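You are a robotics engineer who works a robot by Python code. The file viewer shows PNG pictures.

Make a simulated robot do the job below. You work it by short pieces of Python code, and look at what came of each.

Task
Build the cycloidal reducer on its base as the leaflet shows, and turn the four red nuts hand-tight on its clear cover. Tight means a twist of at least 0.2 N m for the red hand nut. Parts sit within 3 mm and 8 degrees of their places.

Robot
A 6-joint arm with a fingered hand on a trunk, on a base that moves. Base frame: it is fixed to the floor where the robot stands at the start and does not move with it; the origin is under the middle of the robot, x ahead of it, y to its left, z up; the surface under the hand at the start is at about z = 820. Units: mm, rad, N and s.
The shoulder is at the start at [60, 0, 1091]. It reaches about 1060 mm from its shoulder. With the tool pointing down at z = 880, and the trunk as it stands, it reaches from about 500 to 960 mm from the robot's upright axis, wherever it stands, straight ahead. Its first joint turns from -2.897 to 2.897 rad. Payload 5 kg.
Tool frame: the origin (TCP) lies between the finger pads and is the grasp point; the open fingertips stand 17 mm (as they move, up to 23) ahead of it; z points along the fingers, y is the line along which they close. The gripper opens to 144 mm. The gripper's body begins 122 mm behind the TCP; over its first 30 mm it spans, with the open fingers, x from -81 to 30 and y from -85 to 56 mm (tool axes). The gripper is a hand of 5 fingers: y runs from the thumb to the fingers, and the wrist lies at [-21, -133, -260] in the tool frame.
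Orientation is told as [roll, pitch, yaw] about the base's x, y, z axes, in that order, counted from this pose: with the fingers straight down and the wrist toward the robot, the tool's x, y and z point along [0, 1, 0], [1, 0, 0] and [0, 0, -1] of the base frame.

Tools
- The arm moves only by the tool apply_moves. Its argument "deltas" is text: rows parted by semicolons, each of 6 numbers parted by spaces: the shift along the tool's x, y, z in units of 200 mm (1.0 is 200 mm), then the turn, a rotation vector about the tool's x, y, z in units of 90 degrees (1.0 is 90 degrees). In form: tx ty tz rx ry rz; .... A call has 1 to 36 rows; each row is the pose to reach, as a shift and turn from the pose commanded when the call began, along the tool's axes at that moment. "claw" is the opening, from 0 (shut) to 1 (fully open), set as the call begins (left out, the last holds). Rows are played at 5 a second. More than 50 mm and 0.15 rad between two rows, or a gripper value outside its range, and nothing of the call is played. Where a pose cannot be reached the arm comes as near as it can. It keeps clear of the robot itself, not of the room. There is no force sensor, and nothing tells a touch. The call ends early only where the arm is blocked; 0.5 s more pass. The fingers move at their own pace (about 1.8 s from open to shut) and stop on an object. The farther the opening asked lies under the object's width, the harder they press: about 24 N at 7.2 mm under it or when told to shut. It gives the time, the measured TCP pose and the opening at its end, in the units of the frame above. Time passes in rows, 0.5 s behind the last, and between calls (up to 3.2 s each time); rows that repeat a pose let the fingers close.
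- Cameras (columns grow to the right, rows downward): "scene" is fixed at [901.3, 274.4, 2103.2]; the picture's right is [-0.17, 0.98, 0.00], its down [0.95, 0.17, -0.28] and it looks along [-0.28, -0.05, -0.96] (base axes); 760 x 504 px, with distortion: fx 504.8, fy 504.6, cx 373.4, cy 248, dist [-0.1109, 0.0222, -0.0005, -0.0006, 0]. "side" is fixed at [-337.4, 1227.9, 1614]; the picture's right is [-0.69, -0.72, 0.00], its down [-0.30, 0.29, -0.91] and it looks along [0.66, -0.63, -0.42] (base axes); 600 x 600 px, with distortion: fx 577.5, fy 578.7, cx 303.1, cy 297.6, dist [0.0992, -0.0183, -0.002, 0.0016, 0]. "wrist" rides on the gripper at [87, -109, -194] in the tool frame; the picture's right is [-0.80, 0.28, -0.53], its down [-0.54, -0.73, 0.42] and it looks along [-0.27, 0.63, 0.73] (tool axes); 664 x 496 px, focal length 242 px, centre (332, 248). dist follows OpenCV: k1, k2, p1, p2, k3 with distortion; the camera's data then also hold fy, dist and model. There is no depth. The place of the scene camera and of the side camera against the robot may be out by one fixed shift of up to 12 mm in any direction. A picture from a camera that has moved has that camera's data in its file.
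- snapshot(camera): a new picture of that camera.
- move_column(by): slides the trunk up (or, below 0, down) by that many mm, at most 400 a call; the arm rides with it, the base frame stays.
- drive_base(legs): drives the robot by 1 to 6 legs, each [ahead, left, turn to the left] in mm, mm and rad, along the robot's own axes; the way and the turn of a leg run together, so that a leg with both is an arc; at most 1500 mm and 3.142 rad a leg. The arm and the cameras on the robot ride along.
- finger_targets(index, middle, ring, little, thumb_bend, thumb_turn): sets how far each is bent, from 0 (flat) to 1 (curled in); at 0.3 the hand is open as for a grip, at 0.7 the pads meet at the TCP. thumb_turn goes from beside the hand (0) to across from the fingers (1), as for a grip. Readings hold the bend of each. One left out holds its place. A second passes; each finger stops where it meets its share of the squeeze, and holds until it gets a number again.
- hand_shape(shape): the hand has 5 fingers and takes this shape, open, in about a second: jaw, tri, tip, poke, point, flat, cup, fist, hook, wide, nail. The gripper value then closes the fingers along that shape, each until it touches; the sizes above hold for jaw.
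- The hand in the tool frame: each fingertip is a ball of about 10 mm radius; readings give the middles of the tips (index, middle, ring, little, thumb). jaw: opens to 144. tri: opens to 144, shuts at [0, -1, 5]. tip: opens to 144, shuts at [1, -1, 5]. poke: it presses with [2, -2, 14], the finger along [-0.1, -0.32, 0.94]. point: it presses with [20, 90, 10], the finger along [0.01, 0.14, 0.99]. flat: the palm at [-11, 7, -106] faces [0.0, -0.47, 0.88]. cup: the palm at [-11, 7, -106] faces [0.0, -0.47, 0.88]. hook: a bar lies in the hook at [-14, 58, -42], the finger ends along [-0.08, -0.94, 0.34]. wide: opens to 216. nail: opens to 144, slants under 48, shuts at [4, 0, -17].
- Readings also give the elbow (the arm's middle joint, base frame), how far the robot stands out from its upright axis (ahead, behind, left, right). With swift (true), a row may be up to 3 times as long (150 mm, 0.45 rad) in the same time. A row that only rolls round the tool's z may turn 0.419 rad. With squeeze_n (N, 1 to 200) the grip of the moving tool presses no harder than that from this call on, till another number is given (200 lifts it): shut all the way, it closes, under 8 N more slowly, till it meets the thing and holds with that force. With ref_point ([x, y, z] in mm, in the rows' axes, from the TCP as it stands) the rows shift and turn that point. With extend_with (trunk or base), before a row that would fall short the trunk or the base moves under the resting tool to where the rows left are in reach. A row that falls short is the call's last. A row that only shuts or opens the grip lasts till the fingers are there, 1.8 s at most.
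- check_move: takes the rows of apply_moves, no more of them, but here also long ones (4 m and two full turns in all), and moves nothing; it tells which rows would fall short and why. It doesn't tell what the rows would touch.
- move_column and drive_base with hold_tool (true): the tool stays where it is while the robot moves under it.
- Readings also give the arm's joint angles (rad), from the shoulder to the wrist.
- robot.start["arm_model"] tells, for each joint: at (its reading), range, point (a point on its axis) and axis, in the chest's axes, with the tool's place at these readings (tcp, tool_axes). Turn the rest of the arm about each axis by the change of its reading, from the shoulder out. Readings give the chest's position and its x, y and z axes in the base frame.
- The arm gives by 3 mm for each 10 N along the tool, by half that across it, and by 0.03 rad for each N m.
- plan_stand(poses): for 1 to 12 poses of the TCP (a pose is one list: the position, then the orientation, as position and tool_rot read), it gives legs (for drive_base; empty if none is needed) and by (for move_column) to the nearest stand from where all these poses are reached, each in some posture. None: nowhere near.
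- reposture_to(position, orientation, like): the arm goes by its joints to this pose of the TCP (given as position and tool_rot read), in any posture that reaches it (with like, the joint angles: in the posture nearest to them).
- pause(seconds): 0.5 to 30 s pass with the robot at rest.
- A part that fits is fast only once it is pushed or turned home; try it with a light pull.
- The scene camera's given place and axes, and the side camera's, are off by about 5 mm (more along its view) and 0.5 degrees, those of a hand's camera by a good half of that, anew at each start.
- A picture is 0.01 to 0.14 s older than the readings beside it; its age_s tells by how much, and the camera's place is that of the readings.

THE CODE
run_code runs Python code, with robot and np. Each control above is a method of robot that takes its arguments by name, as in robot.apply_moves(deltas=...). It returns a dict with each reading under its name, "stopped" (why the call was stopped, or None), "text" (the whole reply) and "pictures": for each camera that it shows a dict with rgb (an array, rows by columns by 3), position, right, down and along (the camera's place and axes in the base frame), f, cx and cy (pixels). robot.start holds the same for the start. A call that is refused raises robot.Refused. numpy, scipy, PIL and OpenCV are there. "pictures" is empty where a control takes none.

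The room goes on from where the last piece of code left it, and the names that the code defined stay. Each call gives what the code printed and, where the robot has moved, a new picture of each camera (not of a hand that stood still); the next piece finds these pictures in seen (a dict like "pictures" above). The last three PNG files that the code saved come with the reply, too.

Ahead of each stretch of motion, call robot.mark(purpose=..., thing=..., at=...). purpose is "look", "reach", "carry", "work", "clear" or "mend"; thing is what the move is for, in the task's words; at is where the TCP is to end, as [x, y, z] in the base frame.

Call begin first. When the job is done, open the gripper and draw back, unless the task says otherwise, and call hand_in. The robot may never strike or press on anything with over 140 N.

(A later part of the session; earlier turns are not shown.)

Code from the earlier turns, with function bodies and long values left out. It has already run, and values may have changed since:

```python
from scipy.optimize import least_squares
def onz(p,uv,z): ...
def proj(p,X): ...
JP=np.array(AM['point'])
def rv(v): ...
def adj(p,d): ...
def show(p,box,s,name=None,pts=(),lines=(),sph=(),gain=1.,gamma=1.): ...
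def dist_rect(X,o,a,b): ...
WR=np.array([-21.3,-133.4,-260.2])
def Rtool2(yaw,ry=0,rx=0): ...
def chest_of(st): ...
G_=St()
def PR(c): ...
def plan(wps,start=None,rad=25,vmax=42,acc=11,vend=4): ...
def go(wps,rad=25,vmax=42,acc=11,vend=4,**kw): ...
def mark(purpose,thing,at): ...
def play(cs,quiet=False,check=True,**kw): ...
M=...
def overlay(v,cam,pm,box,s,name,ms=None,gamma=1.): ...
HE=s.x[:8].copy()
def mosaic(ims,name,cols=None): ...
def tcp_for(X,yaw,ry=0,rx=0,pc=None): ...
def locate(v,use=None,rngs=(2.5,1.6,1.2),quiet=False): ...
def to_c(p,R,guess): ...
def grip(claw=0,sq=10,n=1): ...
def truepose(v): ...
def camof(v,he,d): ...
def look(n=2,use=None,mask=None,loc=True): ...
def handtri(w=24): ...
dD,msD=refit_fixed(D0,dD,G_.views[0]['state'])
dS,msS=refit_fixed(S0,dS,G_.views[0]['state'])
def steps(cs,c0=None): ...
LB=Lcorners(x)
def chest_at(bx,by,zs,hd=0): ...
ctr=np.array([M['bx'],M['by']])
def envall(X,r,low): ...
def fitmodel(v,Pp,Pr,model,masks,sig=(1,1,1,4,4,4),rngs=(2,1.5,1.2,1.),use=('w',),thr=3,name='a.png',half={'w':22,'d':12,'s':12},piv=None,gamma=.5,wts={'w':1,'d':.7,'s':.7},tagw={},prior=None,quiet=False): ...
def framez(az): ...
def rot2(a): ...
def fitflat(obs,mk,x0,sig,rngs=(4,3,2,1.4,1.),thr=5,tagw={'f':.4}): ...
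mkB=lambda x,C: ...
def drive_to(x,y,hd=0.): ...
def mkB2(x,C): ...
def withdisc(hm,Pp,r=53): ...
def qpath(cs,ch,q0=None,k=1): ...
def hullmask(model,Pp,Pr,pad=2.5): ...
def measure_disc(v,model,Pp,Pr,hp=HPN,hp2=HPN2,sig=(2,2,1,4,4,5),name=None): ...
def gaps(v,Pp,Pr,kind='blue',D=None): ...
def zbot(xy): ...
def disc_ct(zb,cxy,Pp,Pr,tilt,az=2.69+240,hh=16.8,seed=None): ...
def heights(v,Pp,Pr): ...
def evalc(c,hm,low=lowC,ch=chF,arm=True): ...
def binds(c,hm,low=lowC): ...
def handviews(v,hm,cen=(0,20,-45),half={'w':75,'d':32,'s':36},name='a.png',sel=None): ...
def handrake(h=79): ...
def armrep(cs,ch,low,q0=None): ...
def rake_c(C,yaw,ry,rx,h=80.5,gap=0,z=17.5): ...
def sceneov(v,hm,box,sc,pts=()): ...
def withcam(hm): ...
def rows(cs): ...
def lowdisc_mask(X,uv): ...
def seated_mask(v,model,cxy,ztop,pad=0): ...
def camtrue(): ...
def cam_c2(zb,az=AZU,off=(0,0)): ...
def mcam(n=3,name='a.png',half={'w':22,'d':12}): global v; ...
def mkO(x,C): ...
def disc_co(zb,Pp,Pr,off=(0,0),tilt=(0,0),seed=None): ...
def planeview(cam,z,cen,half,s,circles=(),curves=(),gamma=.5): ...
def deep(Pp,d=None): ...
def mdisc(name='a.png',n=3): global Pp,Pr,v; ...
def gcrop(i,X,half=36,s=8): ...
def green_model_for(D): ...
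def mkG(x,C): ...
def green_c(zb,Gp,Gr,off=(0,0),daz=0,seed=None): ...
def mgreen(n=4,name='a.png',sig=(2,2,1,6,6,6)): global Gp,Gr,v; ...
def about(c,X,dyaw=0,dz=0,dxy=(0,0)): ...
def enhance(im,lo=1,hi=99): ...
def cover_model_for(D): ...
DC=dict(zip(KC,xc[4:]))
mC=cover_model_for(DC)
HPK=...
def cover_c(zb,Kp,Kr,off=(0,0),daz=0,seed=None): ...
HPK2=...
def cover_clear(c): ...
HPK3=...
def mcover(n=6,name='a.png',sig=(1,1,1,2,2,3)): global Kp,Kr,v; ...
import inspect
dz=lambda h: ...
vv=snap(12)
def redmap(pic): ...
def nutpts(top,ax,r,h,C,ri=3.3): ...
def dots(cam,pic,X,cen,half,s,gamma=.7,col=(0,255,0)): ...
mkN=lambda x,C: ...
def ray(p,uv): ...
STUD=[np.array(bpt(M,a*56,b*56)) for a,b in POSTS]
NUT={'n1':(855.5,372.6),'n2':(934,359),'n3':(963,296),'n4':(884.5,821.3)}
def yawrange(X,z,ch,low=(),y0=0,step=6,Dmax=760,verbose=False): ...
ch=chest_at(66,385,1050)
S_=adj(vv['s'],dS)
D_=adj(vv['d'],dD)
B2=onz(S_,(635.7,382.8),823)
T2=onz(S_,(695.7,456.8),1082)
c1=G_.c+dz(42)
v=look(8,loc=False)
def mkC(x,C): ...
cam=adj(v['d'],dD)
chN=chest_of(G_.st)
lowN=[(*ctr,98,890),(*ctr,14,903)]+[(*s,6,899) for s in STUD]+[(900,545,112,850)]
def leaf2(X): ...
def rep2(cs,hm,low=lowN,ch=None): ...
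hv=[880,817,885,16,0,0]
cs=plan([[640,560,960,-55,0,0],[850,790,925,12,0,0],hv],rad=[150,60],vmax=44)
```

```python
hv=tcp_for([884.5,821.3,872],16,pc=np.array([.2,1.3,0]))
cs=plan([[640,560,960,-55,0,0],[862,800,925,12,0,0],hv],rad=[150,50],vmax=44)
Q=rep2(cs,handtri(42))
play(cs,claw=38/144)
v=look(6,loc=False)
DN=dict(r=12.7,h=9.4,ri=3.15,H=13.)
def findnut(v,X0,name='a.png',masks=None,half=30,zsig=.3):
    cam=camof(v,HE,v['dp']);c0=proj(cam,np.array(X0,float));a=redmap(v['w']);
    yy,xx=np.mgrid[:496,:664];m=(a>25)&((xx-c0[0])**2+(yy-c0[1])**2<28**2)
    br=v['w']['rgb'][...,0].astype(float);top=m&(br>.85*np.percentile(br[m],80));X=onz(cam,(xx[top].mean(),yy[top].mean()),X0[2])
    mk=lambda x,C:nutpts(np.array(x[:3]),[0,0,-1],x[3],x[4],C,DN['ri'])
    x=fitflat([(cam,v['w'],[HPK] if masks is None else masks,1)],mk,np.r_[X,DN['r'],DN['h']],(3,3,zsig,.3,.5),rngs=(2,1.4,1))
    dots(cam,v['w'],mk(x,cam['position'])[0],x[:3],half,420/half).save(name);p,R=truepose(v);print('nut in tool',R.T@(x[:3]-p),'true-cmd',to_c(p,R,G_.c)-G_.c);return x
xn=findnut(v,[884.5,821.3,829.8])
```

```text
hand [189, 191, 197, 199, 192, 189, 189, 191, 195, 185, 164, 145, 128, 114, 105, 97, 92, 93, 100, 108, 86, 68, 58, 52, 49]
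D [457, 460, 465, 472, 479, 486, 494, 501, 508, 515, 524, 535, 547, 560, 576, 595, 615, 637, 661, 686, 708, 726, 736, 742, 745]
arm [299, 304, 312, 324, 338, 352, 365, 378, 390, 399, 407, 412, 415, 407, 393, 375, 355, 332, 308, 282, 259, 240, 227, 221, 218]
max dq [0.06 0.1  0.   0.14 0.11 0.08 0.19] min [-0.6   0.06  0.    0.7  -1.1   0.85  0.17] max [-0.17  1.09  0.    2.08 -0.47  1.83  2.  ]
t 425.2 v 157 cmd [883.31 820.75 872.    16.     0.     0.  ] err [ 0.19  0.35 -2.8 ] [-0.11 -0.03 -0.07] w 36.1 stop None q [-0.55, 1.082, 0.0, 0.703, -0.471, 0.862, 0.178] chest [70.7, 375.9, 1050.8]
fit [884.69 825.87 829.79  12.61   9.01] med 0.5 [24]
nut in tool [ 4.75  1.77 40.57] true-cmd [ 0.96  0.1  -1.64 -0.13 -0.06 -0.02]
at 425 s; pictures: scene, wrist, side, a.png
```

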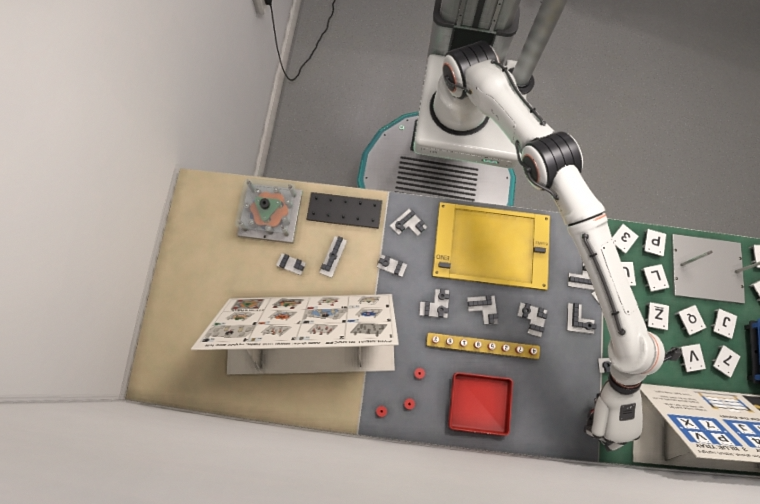

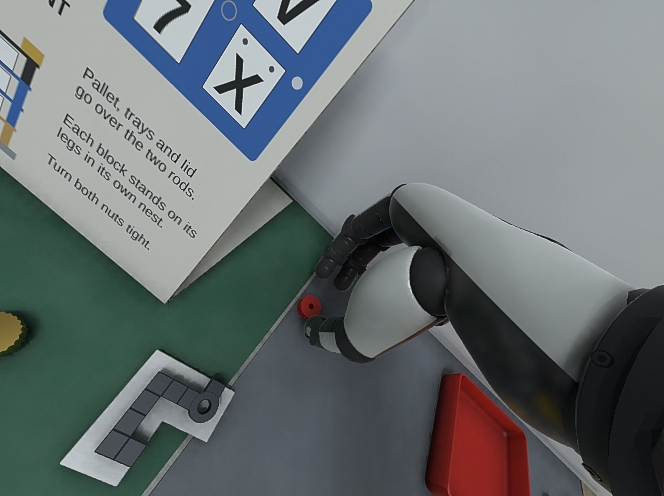

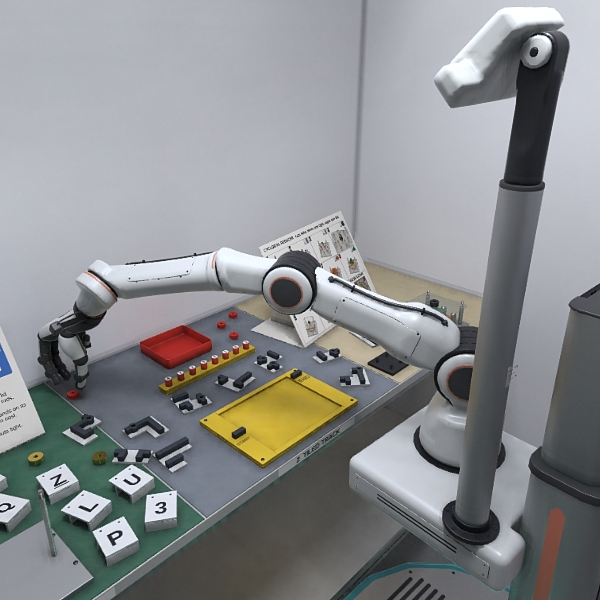

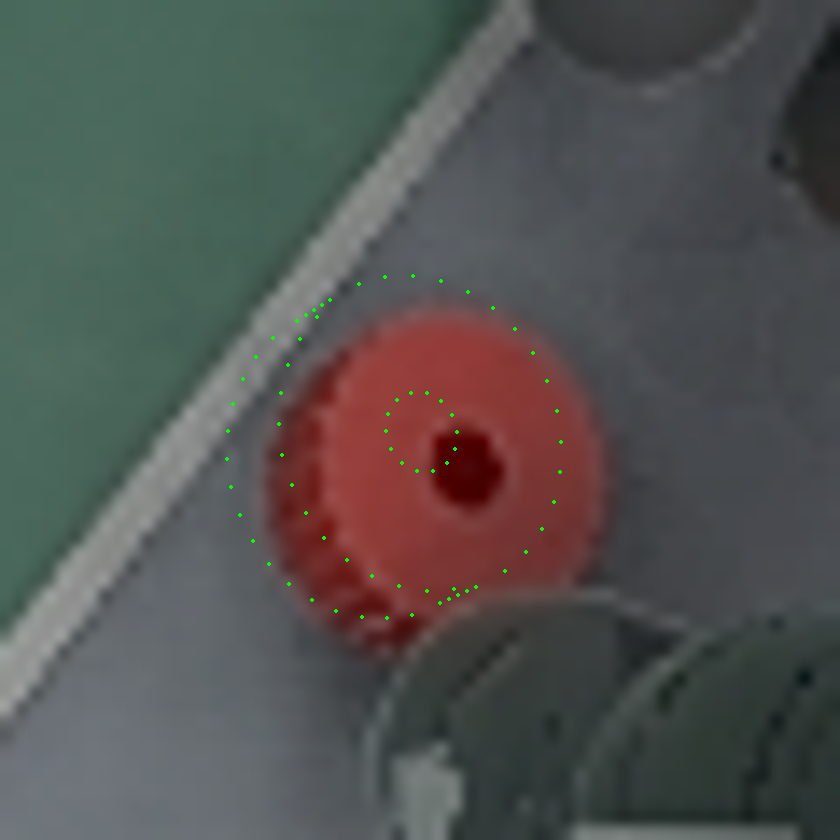

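```python
from scipy import ndimage as ndi
def nuthole(pic,c0,R=26):
    a=pic['rgb'].astype(float);red=(a[...,0]+3)/(a[...,1]+a[...,2]+6)>.8
    yy,xx=np.mgrid[:a.shape[0],:a.shape[1]];m=ndi.binary_fill_holes(red&((xx-c0[0])**2+(yy-c0[1])**2<R**2))
    lab,n=ndi.label(m);k=1+np.argmax(ndi.sum(m,lab,range(1,n+1)));m=lab==k
    g=a.sum(-1);sc=ndi.gaussian_filter(g,4.)-ndi.gaussian_filter(g,1.3);sc[ndi.distance_transform_edt(m)<5]=-1e9
    j,i=np.unravel_index(sc.argmax(),sc.shape);w=np.maximum(sc[j-2:j+3,i-2:i+3],0)
    return np.array([(w*xx[j-2:j+3,i-2:i+3]).sum(),(w*yy[j-2:j+3,i-2:i+3]).sum()])/w.sum()
def findnut(v,X0,name='a.png',masks=None,half=30,zsig=.3):
    cam=camof(v,HE,v['dp']);X=onz(cam,nuthole(v['w'],proj(cam,np.array(X0,float))),X0[2])
    mk=lambda x,C:nutpts(np.array(x[:3]),[0,0,-1],x[3],x[4],C,DN['ri'])
    x=fitflat([(cam,v['w'],[HPK] if masks is None else masks,1)],mk,np.r_[X,DN['r'],DN['h']],(3,3,zsig,.3,.5),rngs=(1.6,1.2,1),thr=3)
    dots(cam,v['w'],mk(x,cam['position'])[0],x[:3],half,420/half).save(name);p,R=truepose(v);print('nut in tool',R.T@(x[:3]-p),'true-cmd',to_c(p,R,G_.c)-G_.c);return x
xn=findnut(v,[884.5,821.3,829.8])
# how the knob was gripped
for i in range(143,150):
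    s_=G_.views[i]['st'];print(i,G_.views[i]['c'].round(1),s_['position'],s_['width'],s_['fingertips'][0],s_['fingertips'][1],s_['fingertips'][4])
```

```text
fit [885.12 821.33 829.79  12.74   9.39] med 0.27 [56]
nut in tool [ 0.27  0.94 40.57] true-cmd [ 0.96  0.1  -1.64 -0.13 -0.06 -0.02]
143 [ 505.3  -84.7  893.6 -164.2    6.2   -7.1] [503.7, -84.9, 893.0] 11.4 [3.9, 14.8, -14.9] [-11.8, -2.8, -83.1] [3.9, -21.2, -17.6]
144 [ 504.3  -83.3  882.7 -164.9    7.2   -2.8] [502.5, -84.0, 883.5] 11.5 [4.1, 14.7, -15.1] [-11.8, -2.8, -83.1] [3.9, -21.2, -17.6]
145 [ 504.6  -83.   876.2 -166.3    7.2   -2.8] [502.1, -83.1, 876.9] 11.3 [5.0, 14.1, -15.4] [-11.8, -2.8, -83.1] [3.9, -21.2, -17.6]
146 [ 504.6  -83.   872.  -166.3    7.2   -2.8] [502.4, -83.2, 873.6] 22.7 [3.4, 22.0, -15.9] [-11.3, -5.6, -68.8] [3.2, -23.2, -17.4]
147 [ 690.7 -244.6  860.2 -128.5    0.     1.5] [687.7, -246.7, 860.8] 34.2 [11.8, 27.9, 6.6] [-12.0, 27.6, 6.6] [0.2, -28.2, 5.1]
148 [ 692.7 -242.5  842.7 -128.5    0.     1.5] [691.2, -244.4, 844.1] 34.2 [11.8, 27.9, 6.6] [-12.0, 27.6, 6.6] [0.2, -28.2, 5.1]
149 [ 692.7 -242.5  860.7 -128.5    0.     1.5] [690.7, -244.9, 862.2] 14.4 [12.2, 17.5, 5.9] [-12.7, 18.7, 6.1] [0.5, -19.1, 3.8]
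at 425 s; pictures: a.png
```

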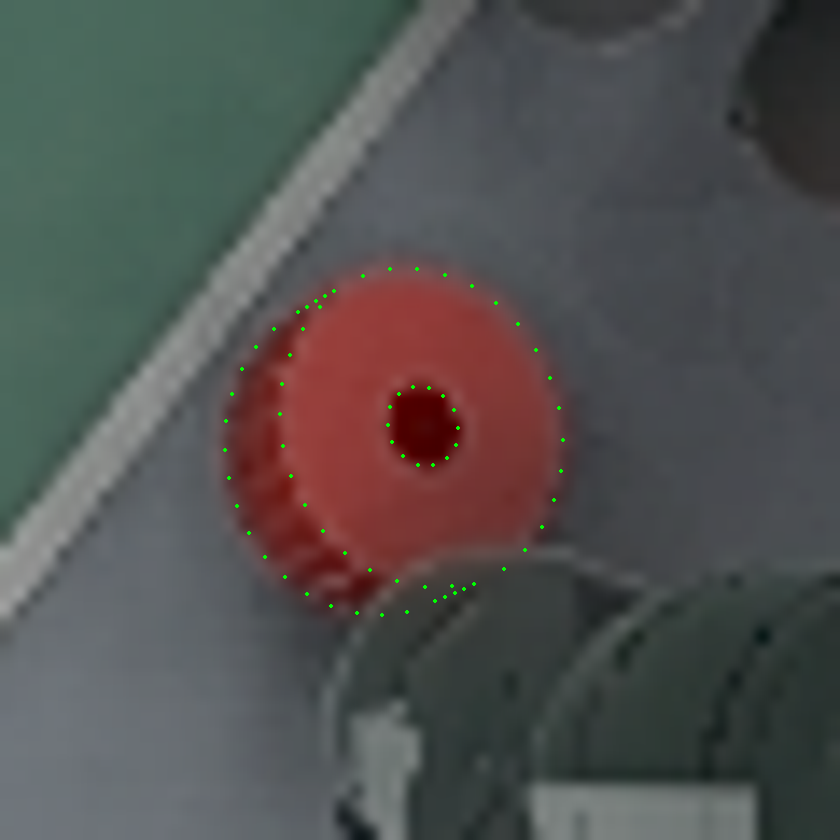

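```python
PCN=np.array([0.,1.2,8.6])
cg=tcp_for(xn[:3],16,0,1.5,pc=PCN);p,R=truepose(v);off=to_c(p,R,G_.c)-G_.c;cg[:2]-=off[:2]*.7;cg[2]+=.8;print(cg)
mark('reach','red nut',cg)
go([cg],vmax=12,acc=5,vend=2)
v=look(6,loc=False);xn2=findnut(v,xn[:3]);print(G_.st['fingertips'])
cam=adj(v['d'],dD);c0=proj(cam,xn[:3]).round().astype(int);show(v['d'],(c0[0]-30,c0[1]-38,c0[0]+30,c0[1]+22),14,'b.png',gamma=.6)
```

```text
[883.51 820.99 839.22  16.     0.     1.5 ]
t 426.5 v 158 cmd [883.51 820.99 839.22  16.     0.     1.5 ] err [ 1.79  0.21 -0.92] [ 0.01 -0.25 -0.13] w 36.1 stop None q [-0.548, 1.147, 0.0, 0.661, -0.463, 0.86, 0.173] chest [70.7, 375.9, 1050.9]
fit [884.16 821.34 829.8   12.77   9.26] med 0.25 [62]
nut in tool [ 0.69 -0.36  7.77] true-cmd [ 1.33 -0.16 -1.66 -0.1  -0.07 -0.29]
[[13.0, 29.5, 5.2], [-13.0, 28.8, 6.3], [-35.8, -10.1, -79.2], [-50.9, -11.3, -87.7], [-0.8, -30.5, 4.5]]
at 427 s; pictures: scene, wrist, side, a.png, b.png
```

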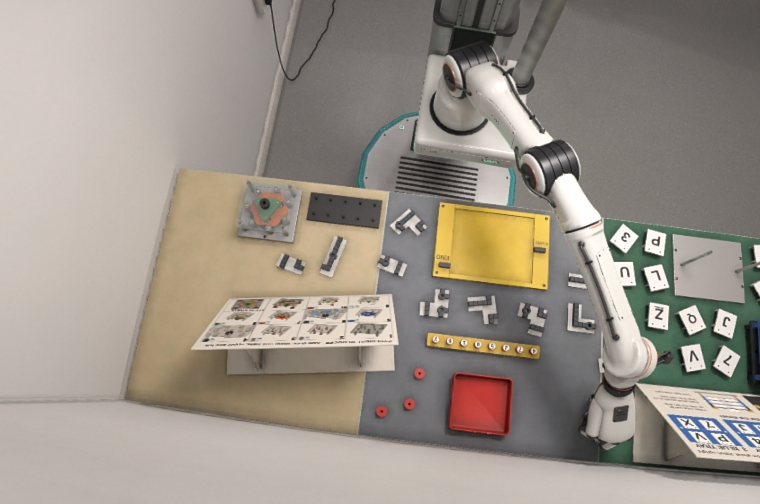

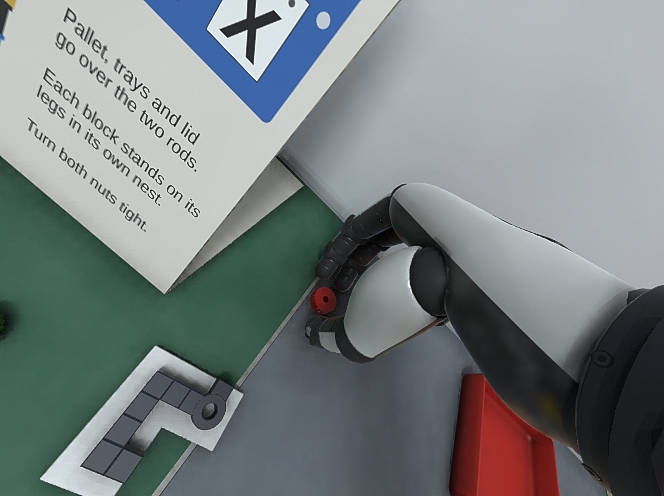

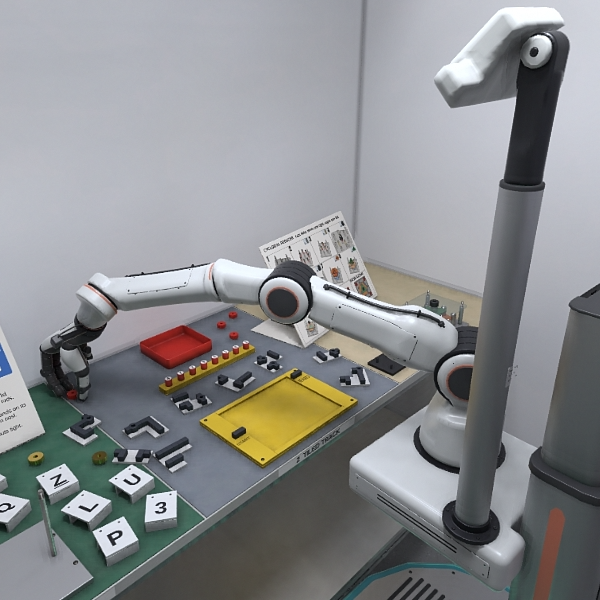

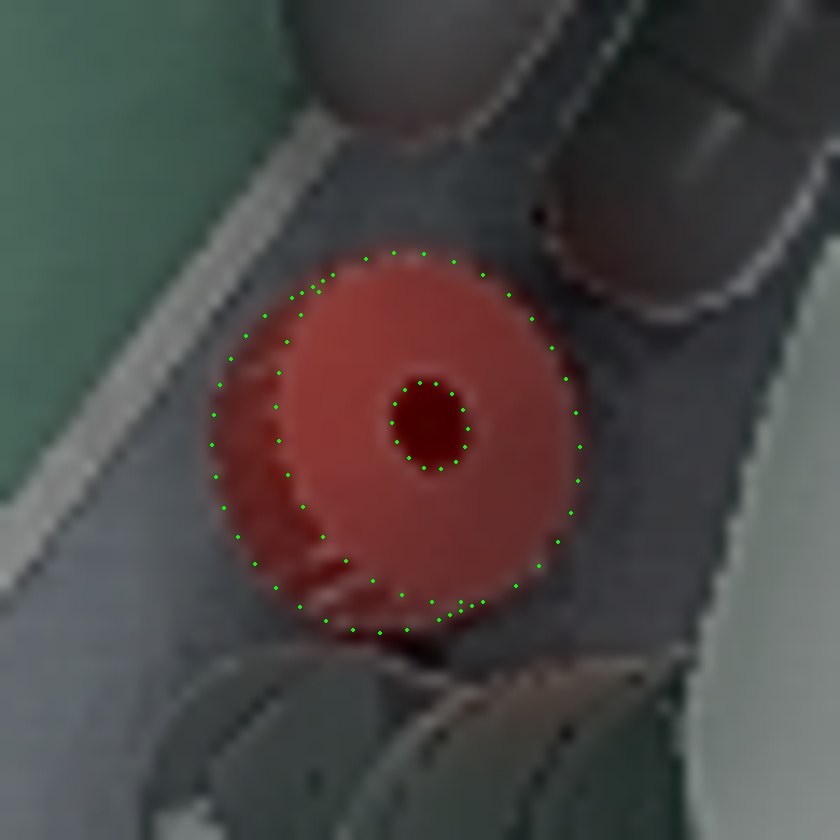

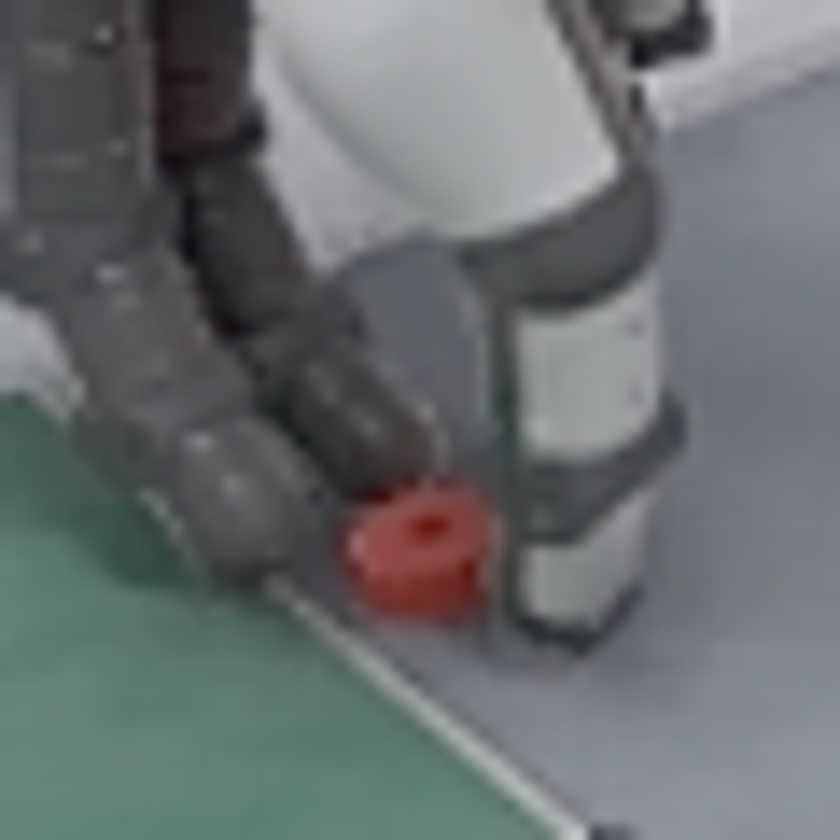

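```python
R=PR(G_.c)[1];c1=G_.c.copy();c1[:3]+=R@np.array([.5,-1.2,0]);c1[2]=G_.c[2]-1.6
play([c1])
v=look(4,loc=False);xn2=findnut(v,xn2[:3],name='b.png')
r=grip(0,10,2);print(r['fingertips'])
v=look(6,loc=False);xn3=findnut(v,xn2[:3],masks=[HPK2])
```

```text
t 427.3 v 159 cmd [882.22 821.14 837.62  16.     0.     1.5 ] err [ 1.78  1.16 -0.02] [ 0.12 -0.21 -0.13] w 36.6 stop None q [-0.548, 1.143, 0.0, 0.668, -0.461, 0.855, 0.178] chest [70.6, 375.8, 1050.8]
fit [885.23 821.02 829.81  12.86   9.1 ] med 0.27 [61]
nut in tool [-0.66  0.63  8.22] true-cmd [ 2.39  0.39  0.42 -0.16  0.05 -0.31]
t 429.2 v 160 cmd [882.22 821.14 837.62  16.     0.     1.5 ] err [ 1.28  1.26 -0.42] [ 0.05 -0.18 -0.07] w 16.1 stop None q [-0.548, 1.145, 0.0, 0.665, -0.461, 0.86, 0.175] chest [70.6, 375.8, 1050.8]
[12.8, 16.8, 5.3] [0.0, -18.5, 4.3]
[[12.8, 16.8, 5.3], [-11.7, 18.7, 4.9], [-34.7, -9.6, -88.3], [-52.0, -9.2, -96.5], [0.0, -18.5, 4.3]]
fit [885.96 821.02 829.83  12.68   9.51] med 0.33 [40]
nut in tool [-0.97  2.65  7.66] true-cmd [ 1.09  0.13 -0.08 -0.12  0.03 -0.19]
at 429 s; pictures: scene, wrist, side, b.png, a.png
```

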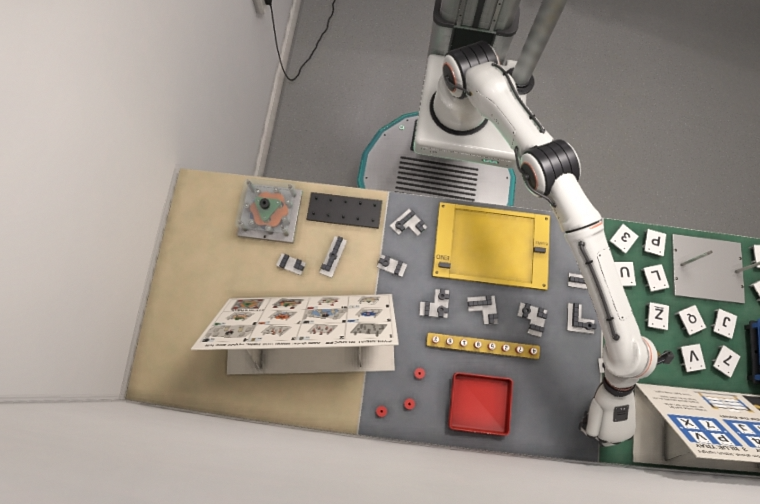

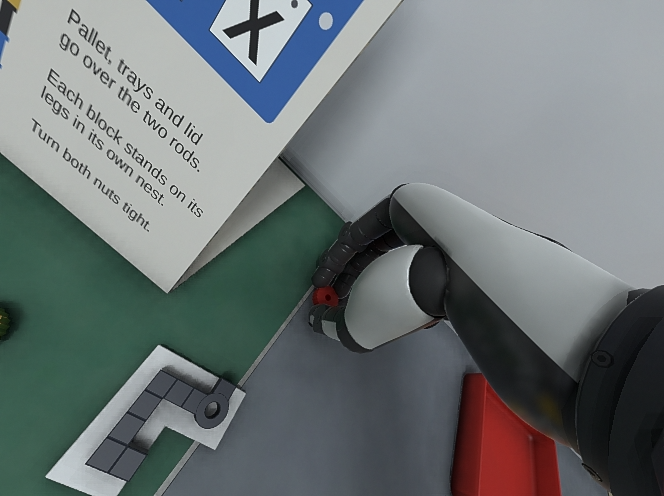

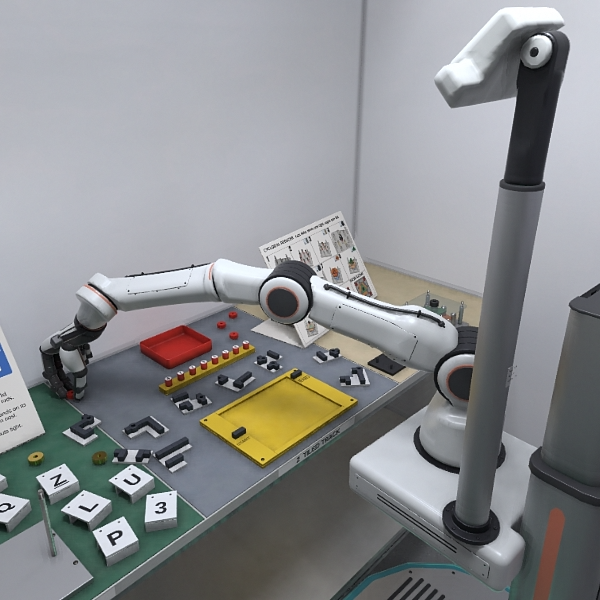

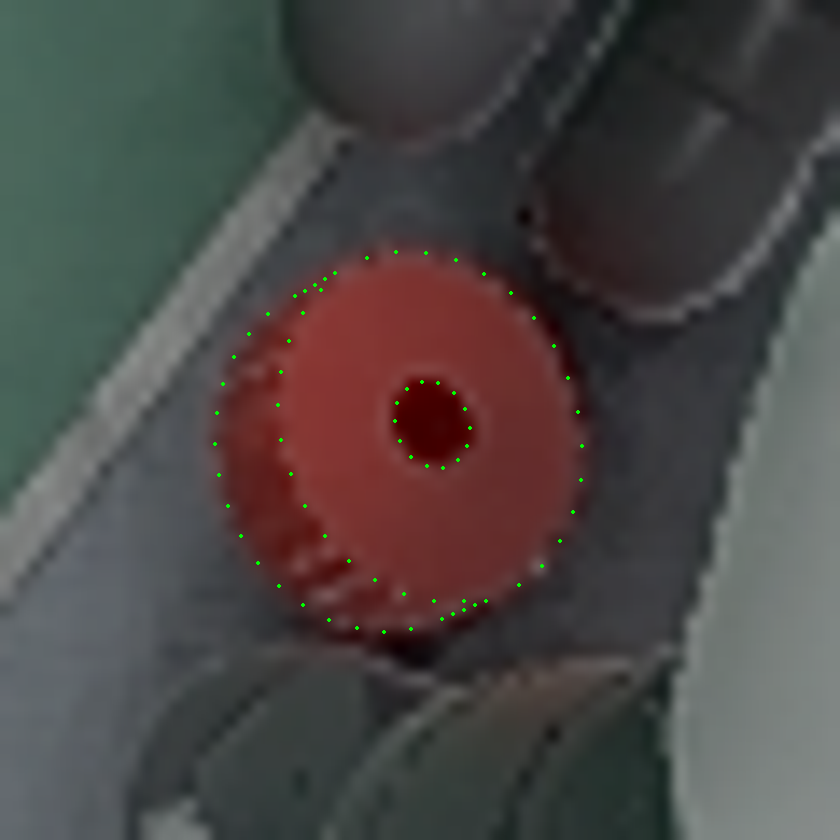

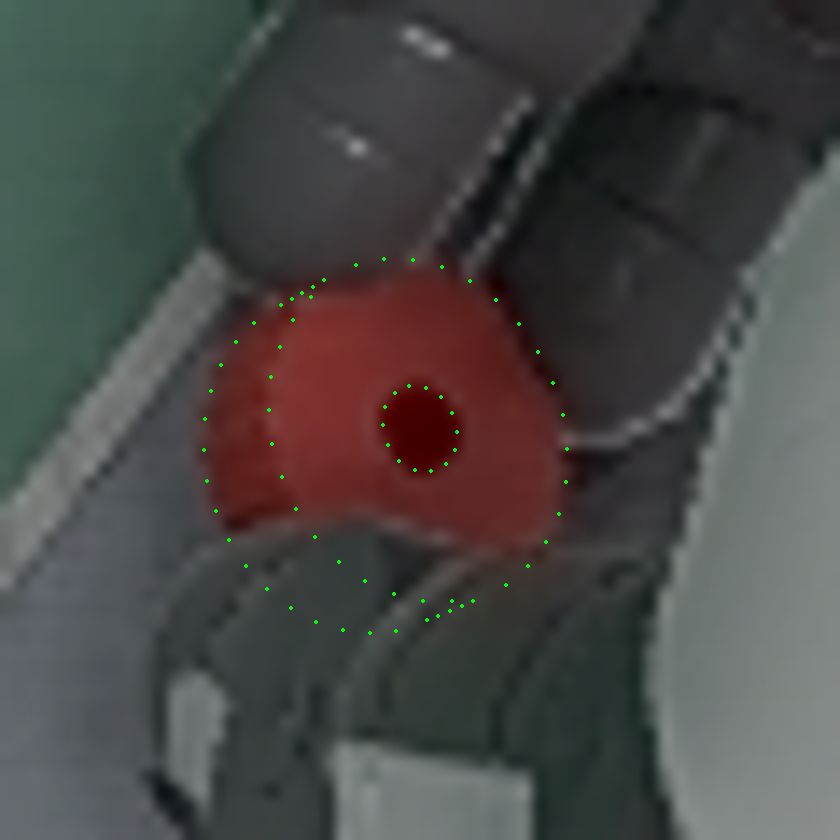

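```python
p,R=truepose(v);Np=R.T@(xn3[:3]-p);Nr=R.T@framez(0);Np0,Nr0=Np.copy(),Nr.copy();print(Np,Nr[:,2])
mark('carry','red nut',[*STUD[1],M['bz']+82])
c0=G_.c.copy();play([c0+dz(3),c0+dz(9),c0+dz(17),c0+dz(25)])
v=look(6,loc=False)
def mN(Pp,Pr,C): return nutpts(Pp,Pr[:,2],DN['r'],DN['h'],C,DN['ri'])
def fingmask(v):
    # dark finger pixels near the nut, as a function for fitmodel
    a=v['w']['rgb'].astype(float);red=(a[...,0]+3)/(a[...,1]+a[...,2]+6)>.75
    return red
print(HPK2)
Np,Nr=fitmodel(v,Np,Nr,mN,{'w':[HPK2]},sig=(1,1,1,3,3,.1),rngs=(1.5,1.2,1.),half={'w':24},thr=2,gamma=.6);print(Np,np.degrees(Nr[:2,2]))
```

```text
[-0.97  2.65  7.66] [-0.    0.02  1.  ]
t 430.5 v 161 cmd [882.22 821.14 862.62  16.     0.     1.5 ] err [ 0.58 -0.24 -1.52] [-0.12  0.01 -0.07] w 15.4 stop None q [-0.548, 1.129, 0.0, 0.635, -0.466, 0.918, 0.141] chest [70.7, 375.9, 1050.8]
[[304 330]
 [307 312]
 [316 304]
 [333 306]
 [343 314]
 [350 290]
 [345 297]
 [335 296]
 [321 288]
 [324 268]
 [340 238]
 [385 185]
 [400 172]
 [470 195]
 [664 280]
 [664 496]
 [600 496]
 [420 345]
 [370 368]
 [330 358]
 [307 342]]
fit x [-0.    0.01  0.39  1.06 -0.15  0.  ] sd [0.33 0.44 0.76 2.09 1.43 0.1 ] n [38] cost 0.08
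[-0.97  2.66  8.05] [-0.18  0.25]
at 430 s; pictures: scene, wrist, side, a.png
```

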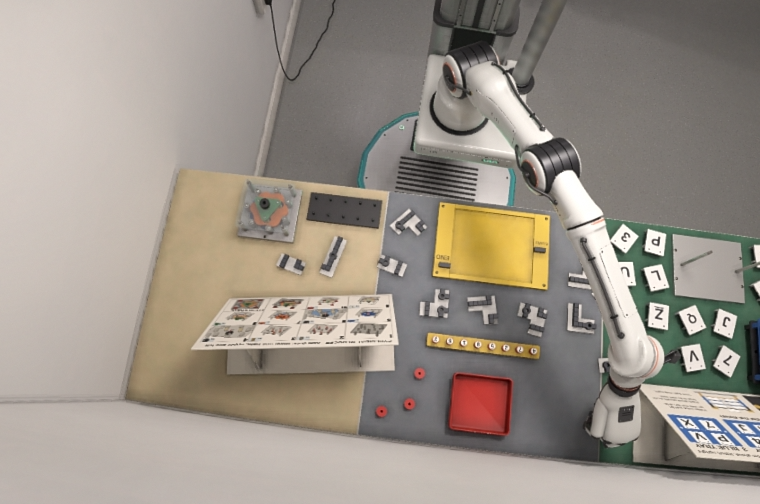

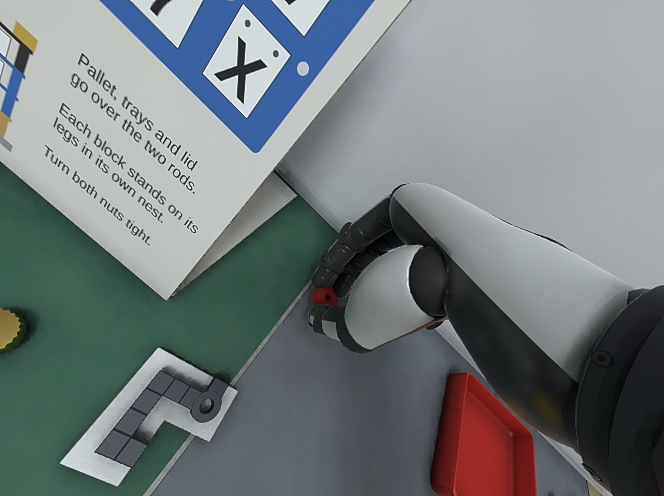

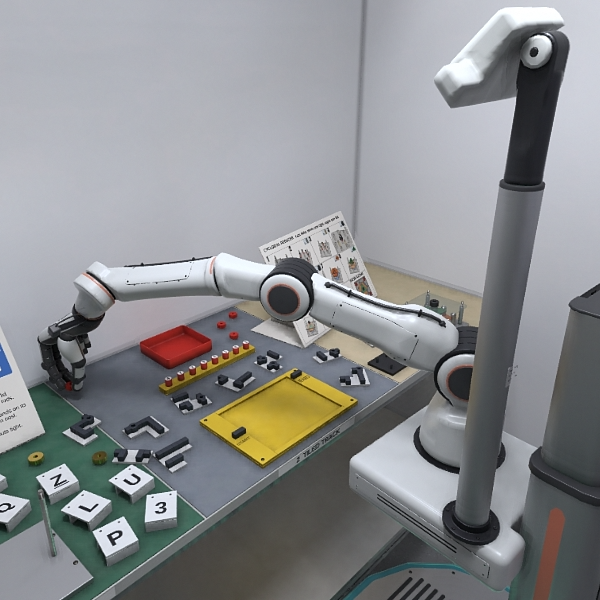

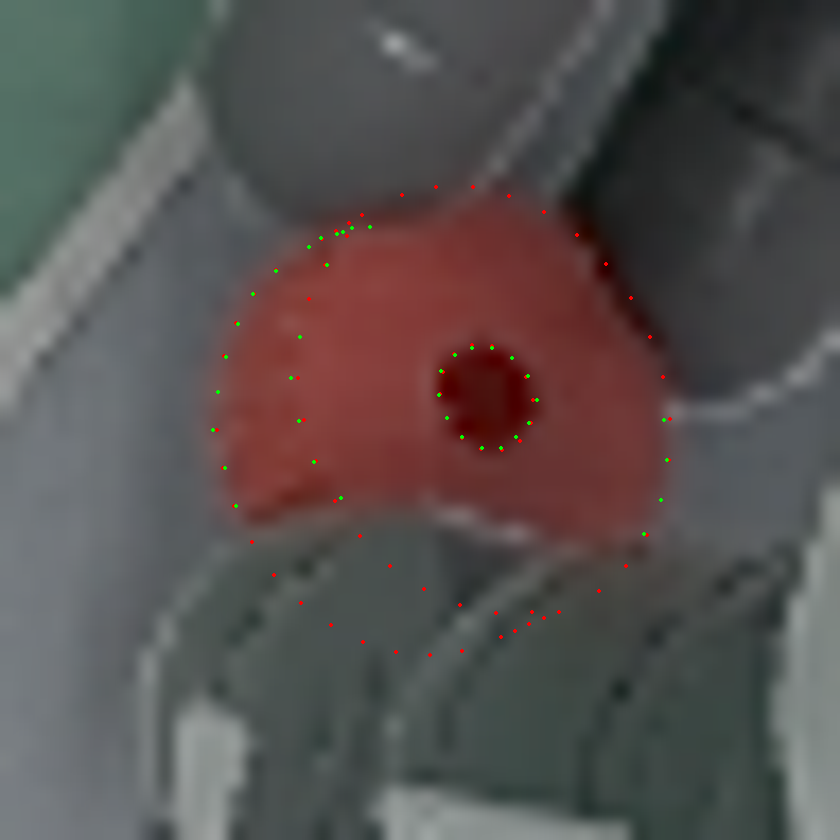

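```python
Np=np.array([-.97,2.66,7.9]);Nr=Nr0.copy()
def nut_c(k,zb,yaw,Np_=None,ax=None,off=(0,0)):
    # TCP pose with the nut's underside at zb above the plate, on stud k; ax = nut axis in the tool
    Np_=Np if Np_ is None else Np_;ax=Nr[:,2] if ax is None else ax
    s=least_squares(lambda x:(Rtool2(yaw,*x)@ax)[:2],[0,0]);return tcp_for(np.r_[STUD[k]+off,M['bz']+zb+DN['H']],yaw,*s.x,pc=Np_)
ch_=nut_c(1,80,56);print(ch_)
cs=plan([[860,795,915,16,0,1.3],[625,440,945,22,0,1.3],[500,80,965,50,0,1.3],ch_+dz(22),ch_],rad=[40,200,120,20],vmax=38,acc=8,vend=3)
print(len(cs),steps(cs).max(0));Q=rep2(cs,handtri(18));print(Q[:,4:].T)
```

```text
[447.47 -34.24 929.13  56.     0.03   1.31]
33 [36.92  0.05]
hand [54, 59, 68, 82, 98, 92, 79, 72, 71, 74, 82, 94, 110, 131, 119, 100, 87, 84, 90, 104, 120, 137, 153, 124, 95, 72, 58, 49, 41, 38, 33, 23, 18]
D [746, 740, 729, 712, 689, 660, 629, 599, 570, 542, 516, 491, 469, 450, 435, 423, 416, 414, 417, 425, 437, 453, 472, 493, 514, 537, 558, 576, 590, 602, 607, 607, 606]
arm [215, 220, 230, 243, 259, 278, 300, 311, 298, 289, 283, 280, 279, 282, 287, 294, 303, 315, 328, 342, 356, 368, 381, 384, 348, 312, 279, 253, 231, 214, 204, 200, 200]
max dq [0.1  0.1  0.   0.16 0.12 0.11 0.2 ] min [-0.55 -0.06  0.    0.68 -0.46  0.44 -2.79] max [1.11 1.1  0.   2.21 0.55 1.79 0.16]
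[[-0.46 -0.46 -0.45 -0.43 -0.41 -0.37 -0.32 -0.27 -0.2  -0.12 -0.03  0.09  0.21  0.33  0.43  0.5   0.53  0.55  0.54  0.51  0.47  0.42  0.36  0.3   0.23  0.17  0.11
   0.06  0.02 -0.01 -0.02 -0.01 -0.01]
 [ 0.9   0.89  0.86  0.81  0.75  0.67  0.6   0.55  0.5   0.47  0.44  0.44  0.45  0.48  0.52  0.59  0.68  0.77  0.87  0.98  1.08  1.18  1.28  1.38  1.47  1.56  1.64
   1.7   1.75  1.78  1.79  1.78  1.76]
 [ 0.14  0.15  0.15  0.16  0.16  0.14  0.11  0.06 -0.01 -0.11 -0.24 -0.4  -0.58 -0.78 -0.98 -1.17 -1.35 -1.52 -1.68 -1.82 -1.96 -2.09 -2.2  -2.31 -2.41 -2.51 -2.6
  -2.66 -2.72 -2.76 -2.78 -2.79 -2.79]]
at 430 s; pictures: none, as the robot has not moved
```

```python
play(cs)
def mnut(k,n=6,name='a.png',sig=(1,1,.4,1.5,1.5,.1),masks=None):
    global v,Np,Nr
    v=look(n,loc=False)
    Np,Nr_=fitmodel(v,Np,Nr,mN,{'w':[HPK2] if masks is None else masks},sig=sig,rngs=(1.5,1.2,1.),half={'w':30,'d':16},thr=2,gamma=.6,name=name)
    v['mask']=[HPK3];locate(v);p,R=truepose(v);ax=R@Nr[:,2];Xt=p+R@Np;Xb=Xt+ax*DN['H']
    print('Np',Np,'fit axis',np.degrees(Nr_[:2,2]),'bottom-stud',Xb[:2]-STUD[k],'top-stud',Xt[:2]-STUD[k],'zb',round(Xb[2]-M['bz'],1),'tilt',np.degrees(ax[:2]),'true-cmd',to_c(p,R,G_.c)-G_.c);return Xb
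Xb=mnut(1)
cam=camof(v,HE,v['dp']);overlay(v) if False else None
mosaic([planeview(cam,M['bz']+70.4,s,12,18,circles=[(*s,3,(0,255,0))],gamma=.7) for s in STUD],'b.png')
```

```text
t 438.1 v 162 cmd [447.47 -34.24 929.13  56.     0.03   1.31] err [-0.67  0.44 -1.53] [-0.15 -0.21  0.16] w 15.3 stop None q [1.107, 0.501, 0.0, 1.539, -0.002, 1.752, -2.789] chest [69.5, 372.3, 1051.1]
fit x [-0.13  0.25  0.02  0.22 -0.6   0.  ] sd [0.18 0.25 0.38 1.25 1.   0.1 ] n [40] cost 0.13
locate n 326 med 0.1 dp [ 1.26 -0.1   0.32] [0.03 0.01 0.02]
Np [-1.1   2.91  7.92] fit axis [-0.63  1.09] bottom-stud [ 1.29 -0.81] top-stud [ 1.24 -0.79] zb 78.9 tilt [ 0.21 -0.07] true-cmd [ 0.97 -0.92 -1.08  0.13 -0.21 -0.06]
at 438 s; pictures: scene, wrist, side, a.png, b.png
```

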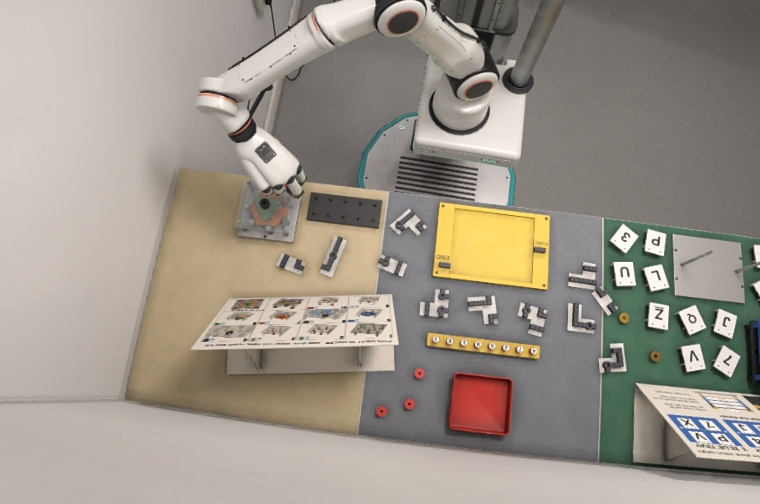

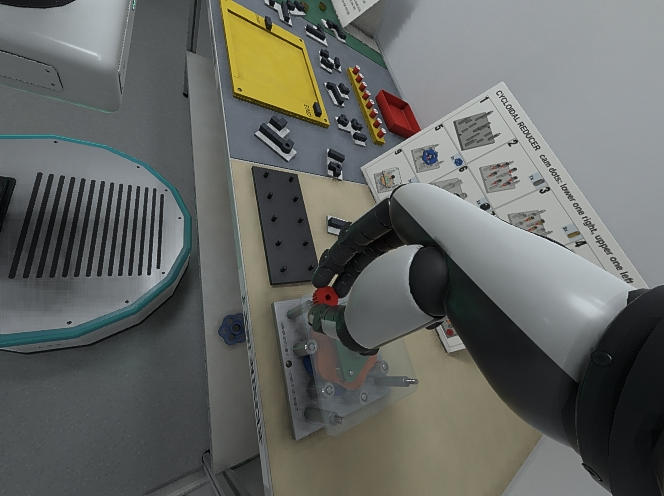

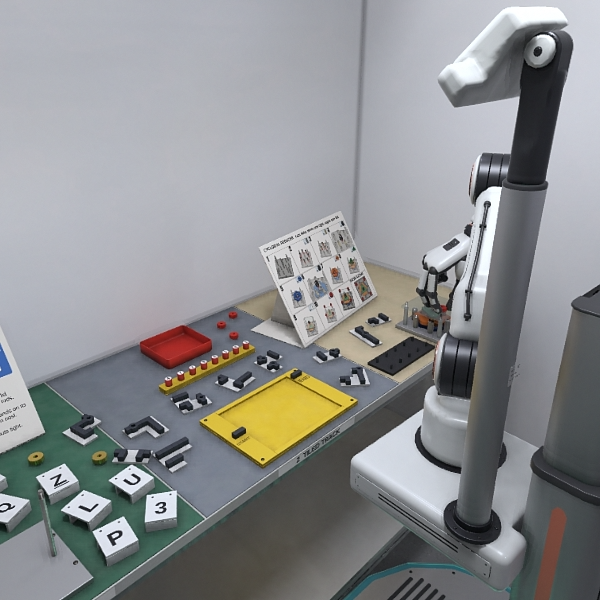

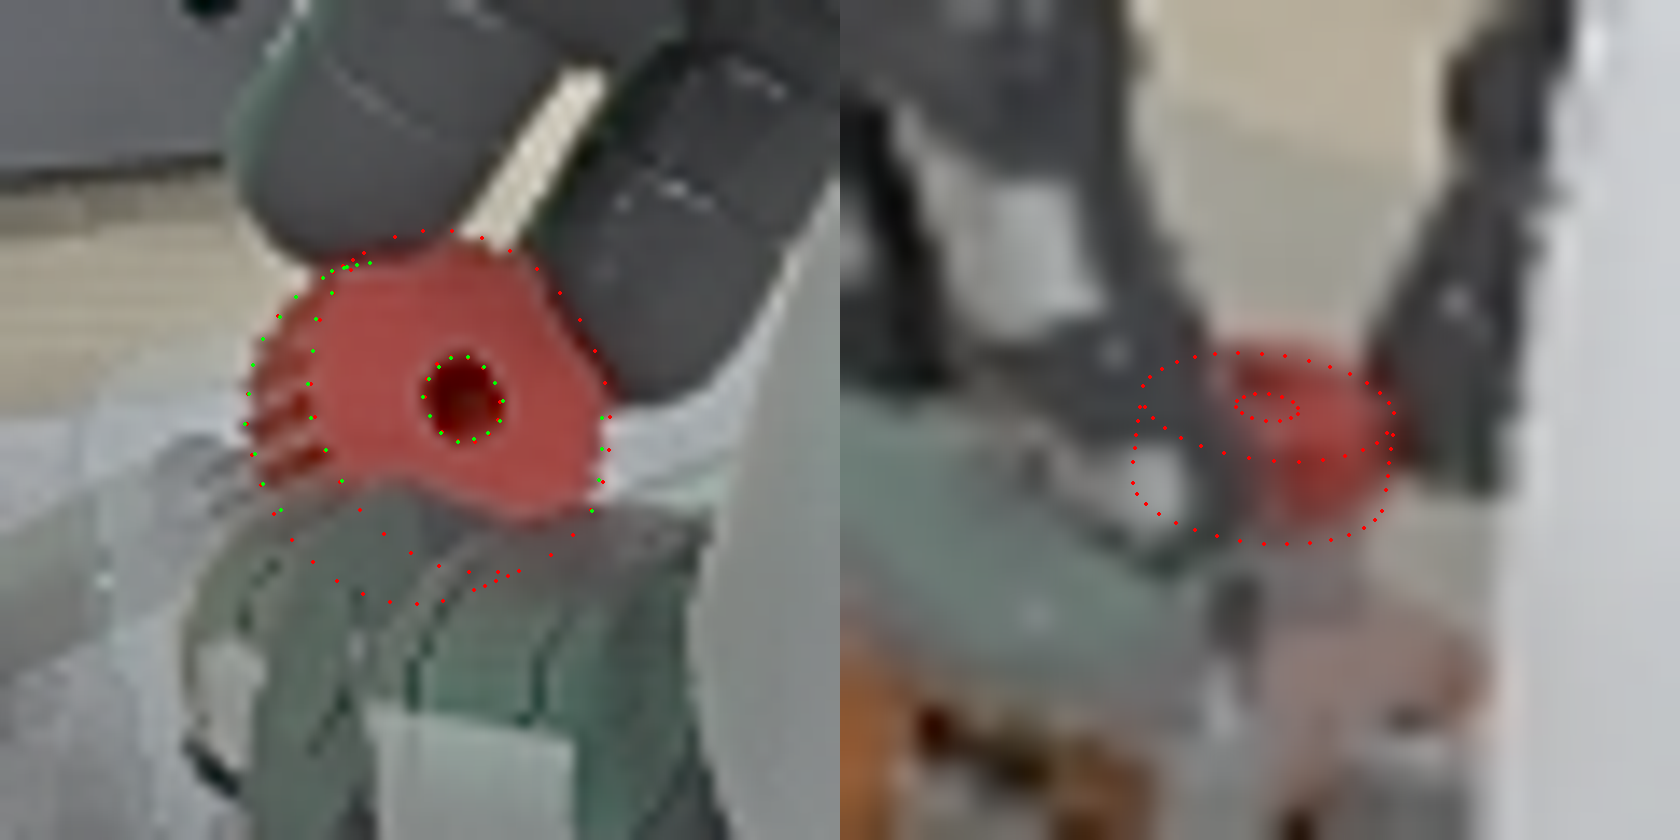

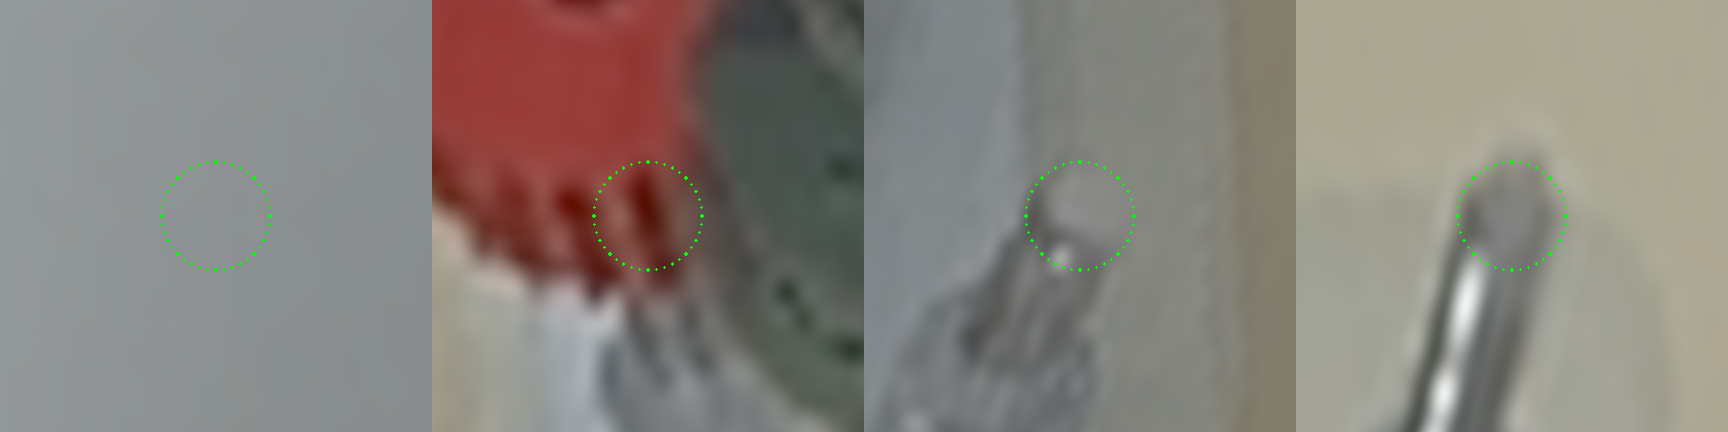

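```python
c0=G_.c.copy();d=np.r_[STUD[1]-Xb[:2],M['bz']+72.3-Xb[2],0,0,0]
play([c0+d*[.8,.8,.5,0,0,0],c0+d])
Xb=mnut(1)
```

```text
t 439.0 v 163 cmd [446.18 -33.43 922.53  56.     0.03   1.31] err [ 0.42  0.43 -0.63] [-0.04 -0.14  0.1 ] w 15.3 stop None q [1.108, 0.504, 0.0, 1.552, 0.007, 1.737, -2.789] chest [69.5, 372.2, 1051.1]
fit x [-0.01 -0.04  0.02  0.09 -0.65  0.  ] sd [0.18 0.25 0.38 1.24 0.99 0.1 ] n [40] cost 0.14
locate n 324 med 0.1 dp [0.55 0.27 0.21] [-0.   -0.01  0.05]
Np [-1.1   2.87  7.94] fit axis [-0.67  1.22] bottom-stud [0.49 0.54] top-stud [0.44 0.54] zb 72.4 tilt [0.21 0.01] true-cmd [ 1.48 -0.36 -0.97  0.12 -0.17 -0.12]
at 439 s; pictures: scene, wrist, side, a.png
```

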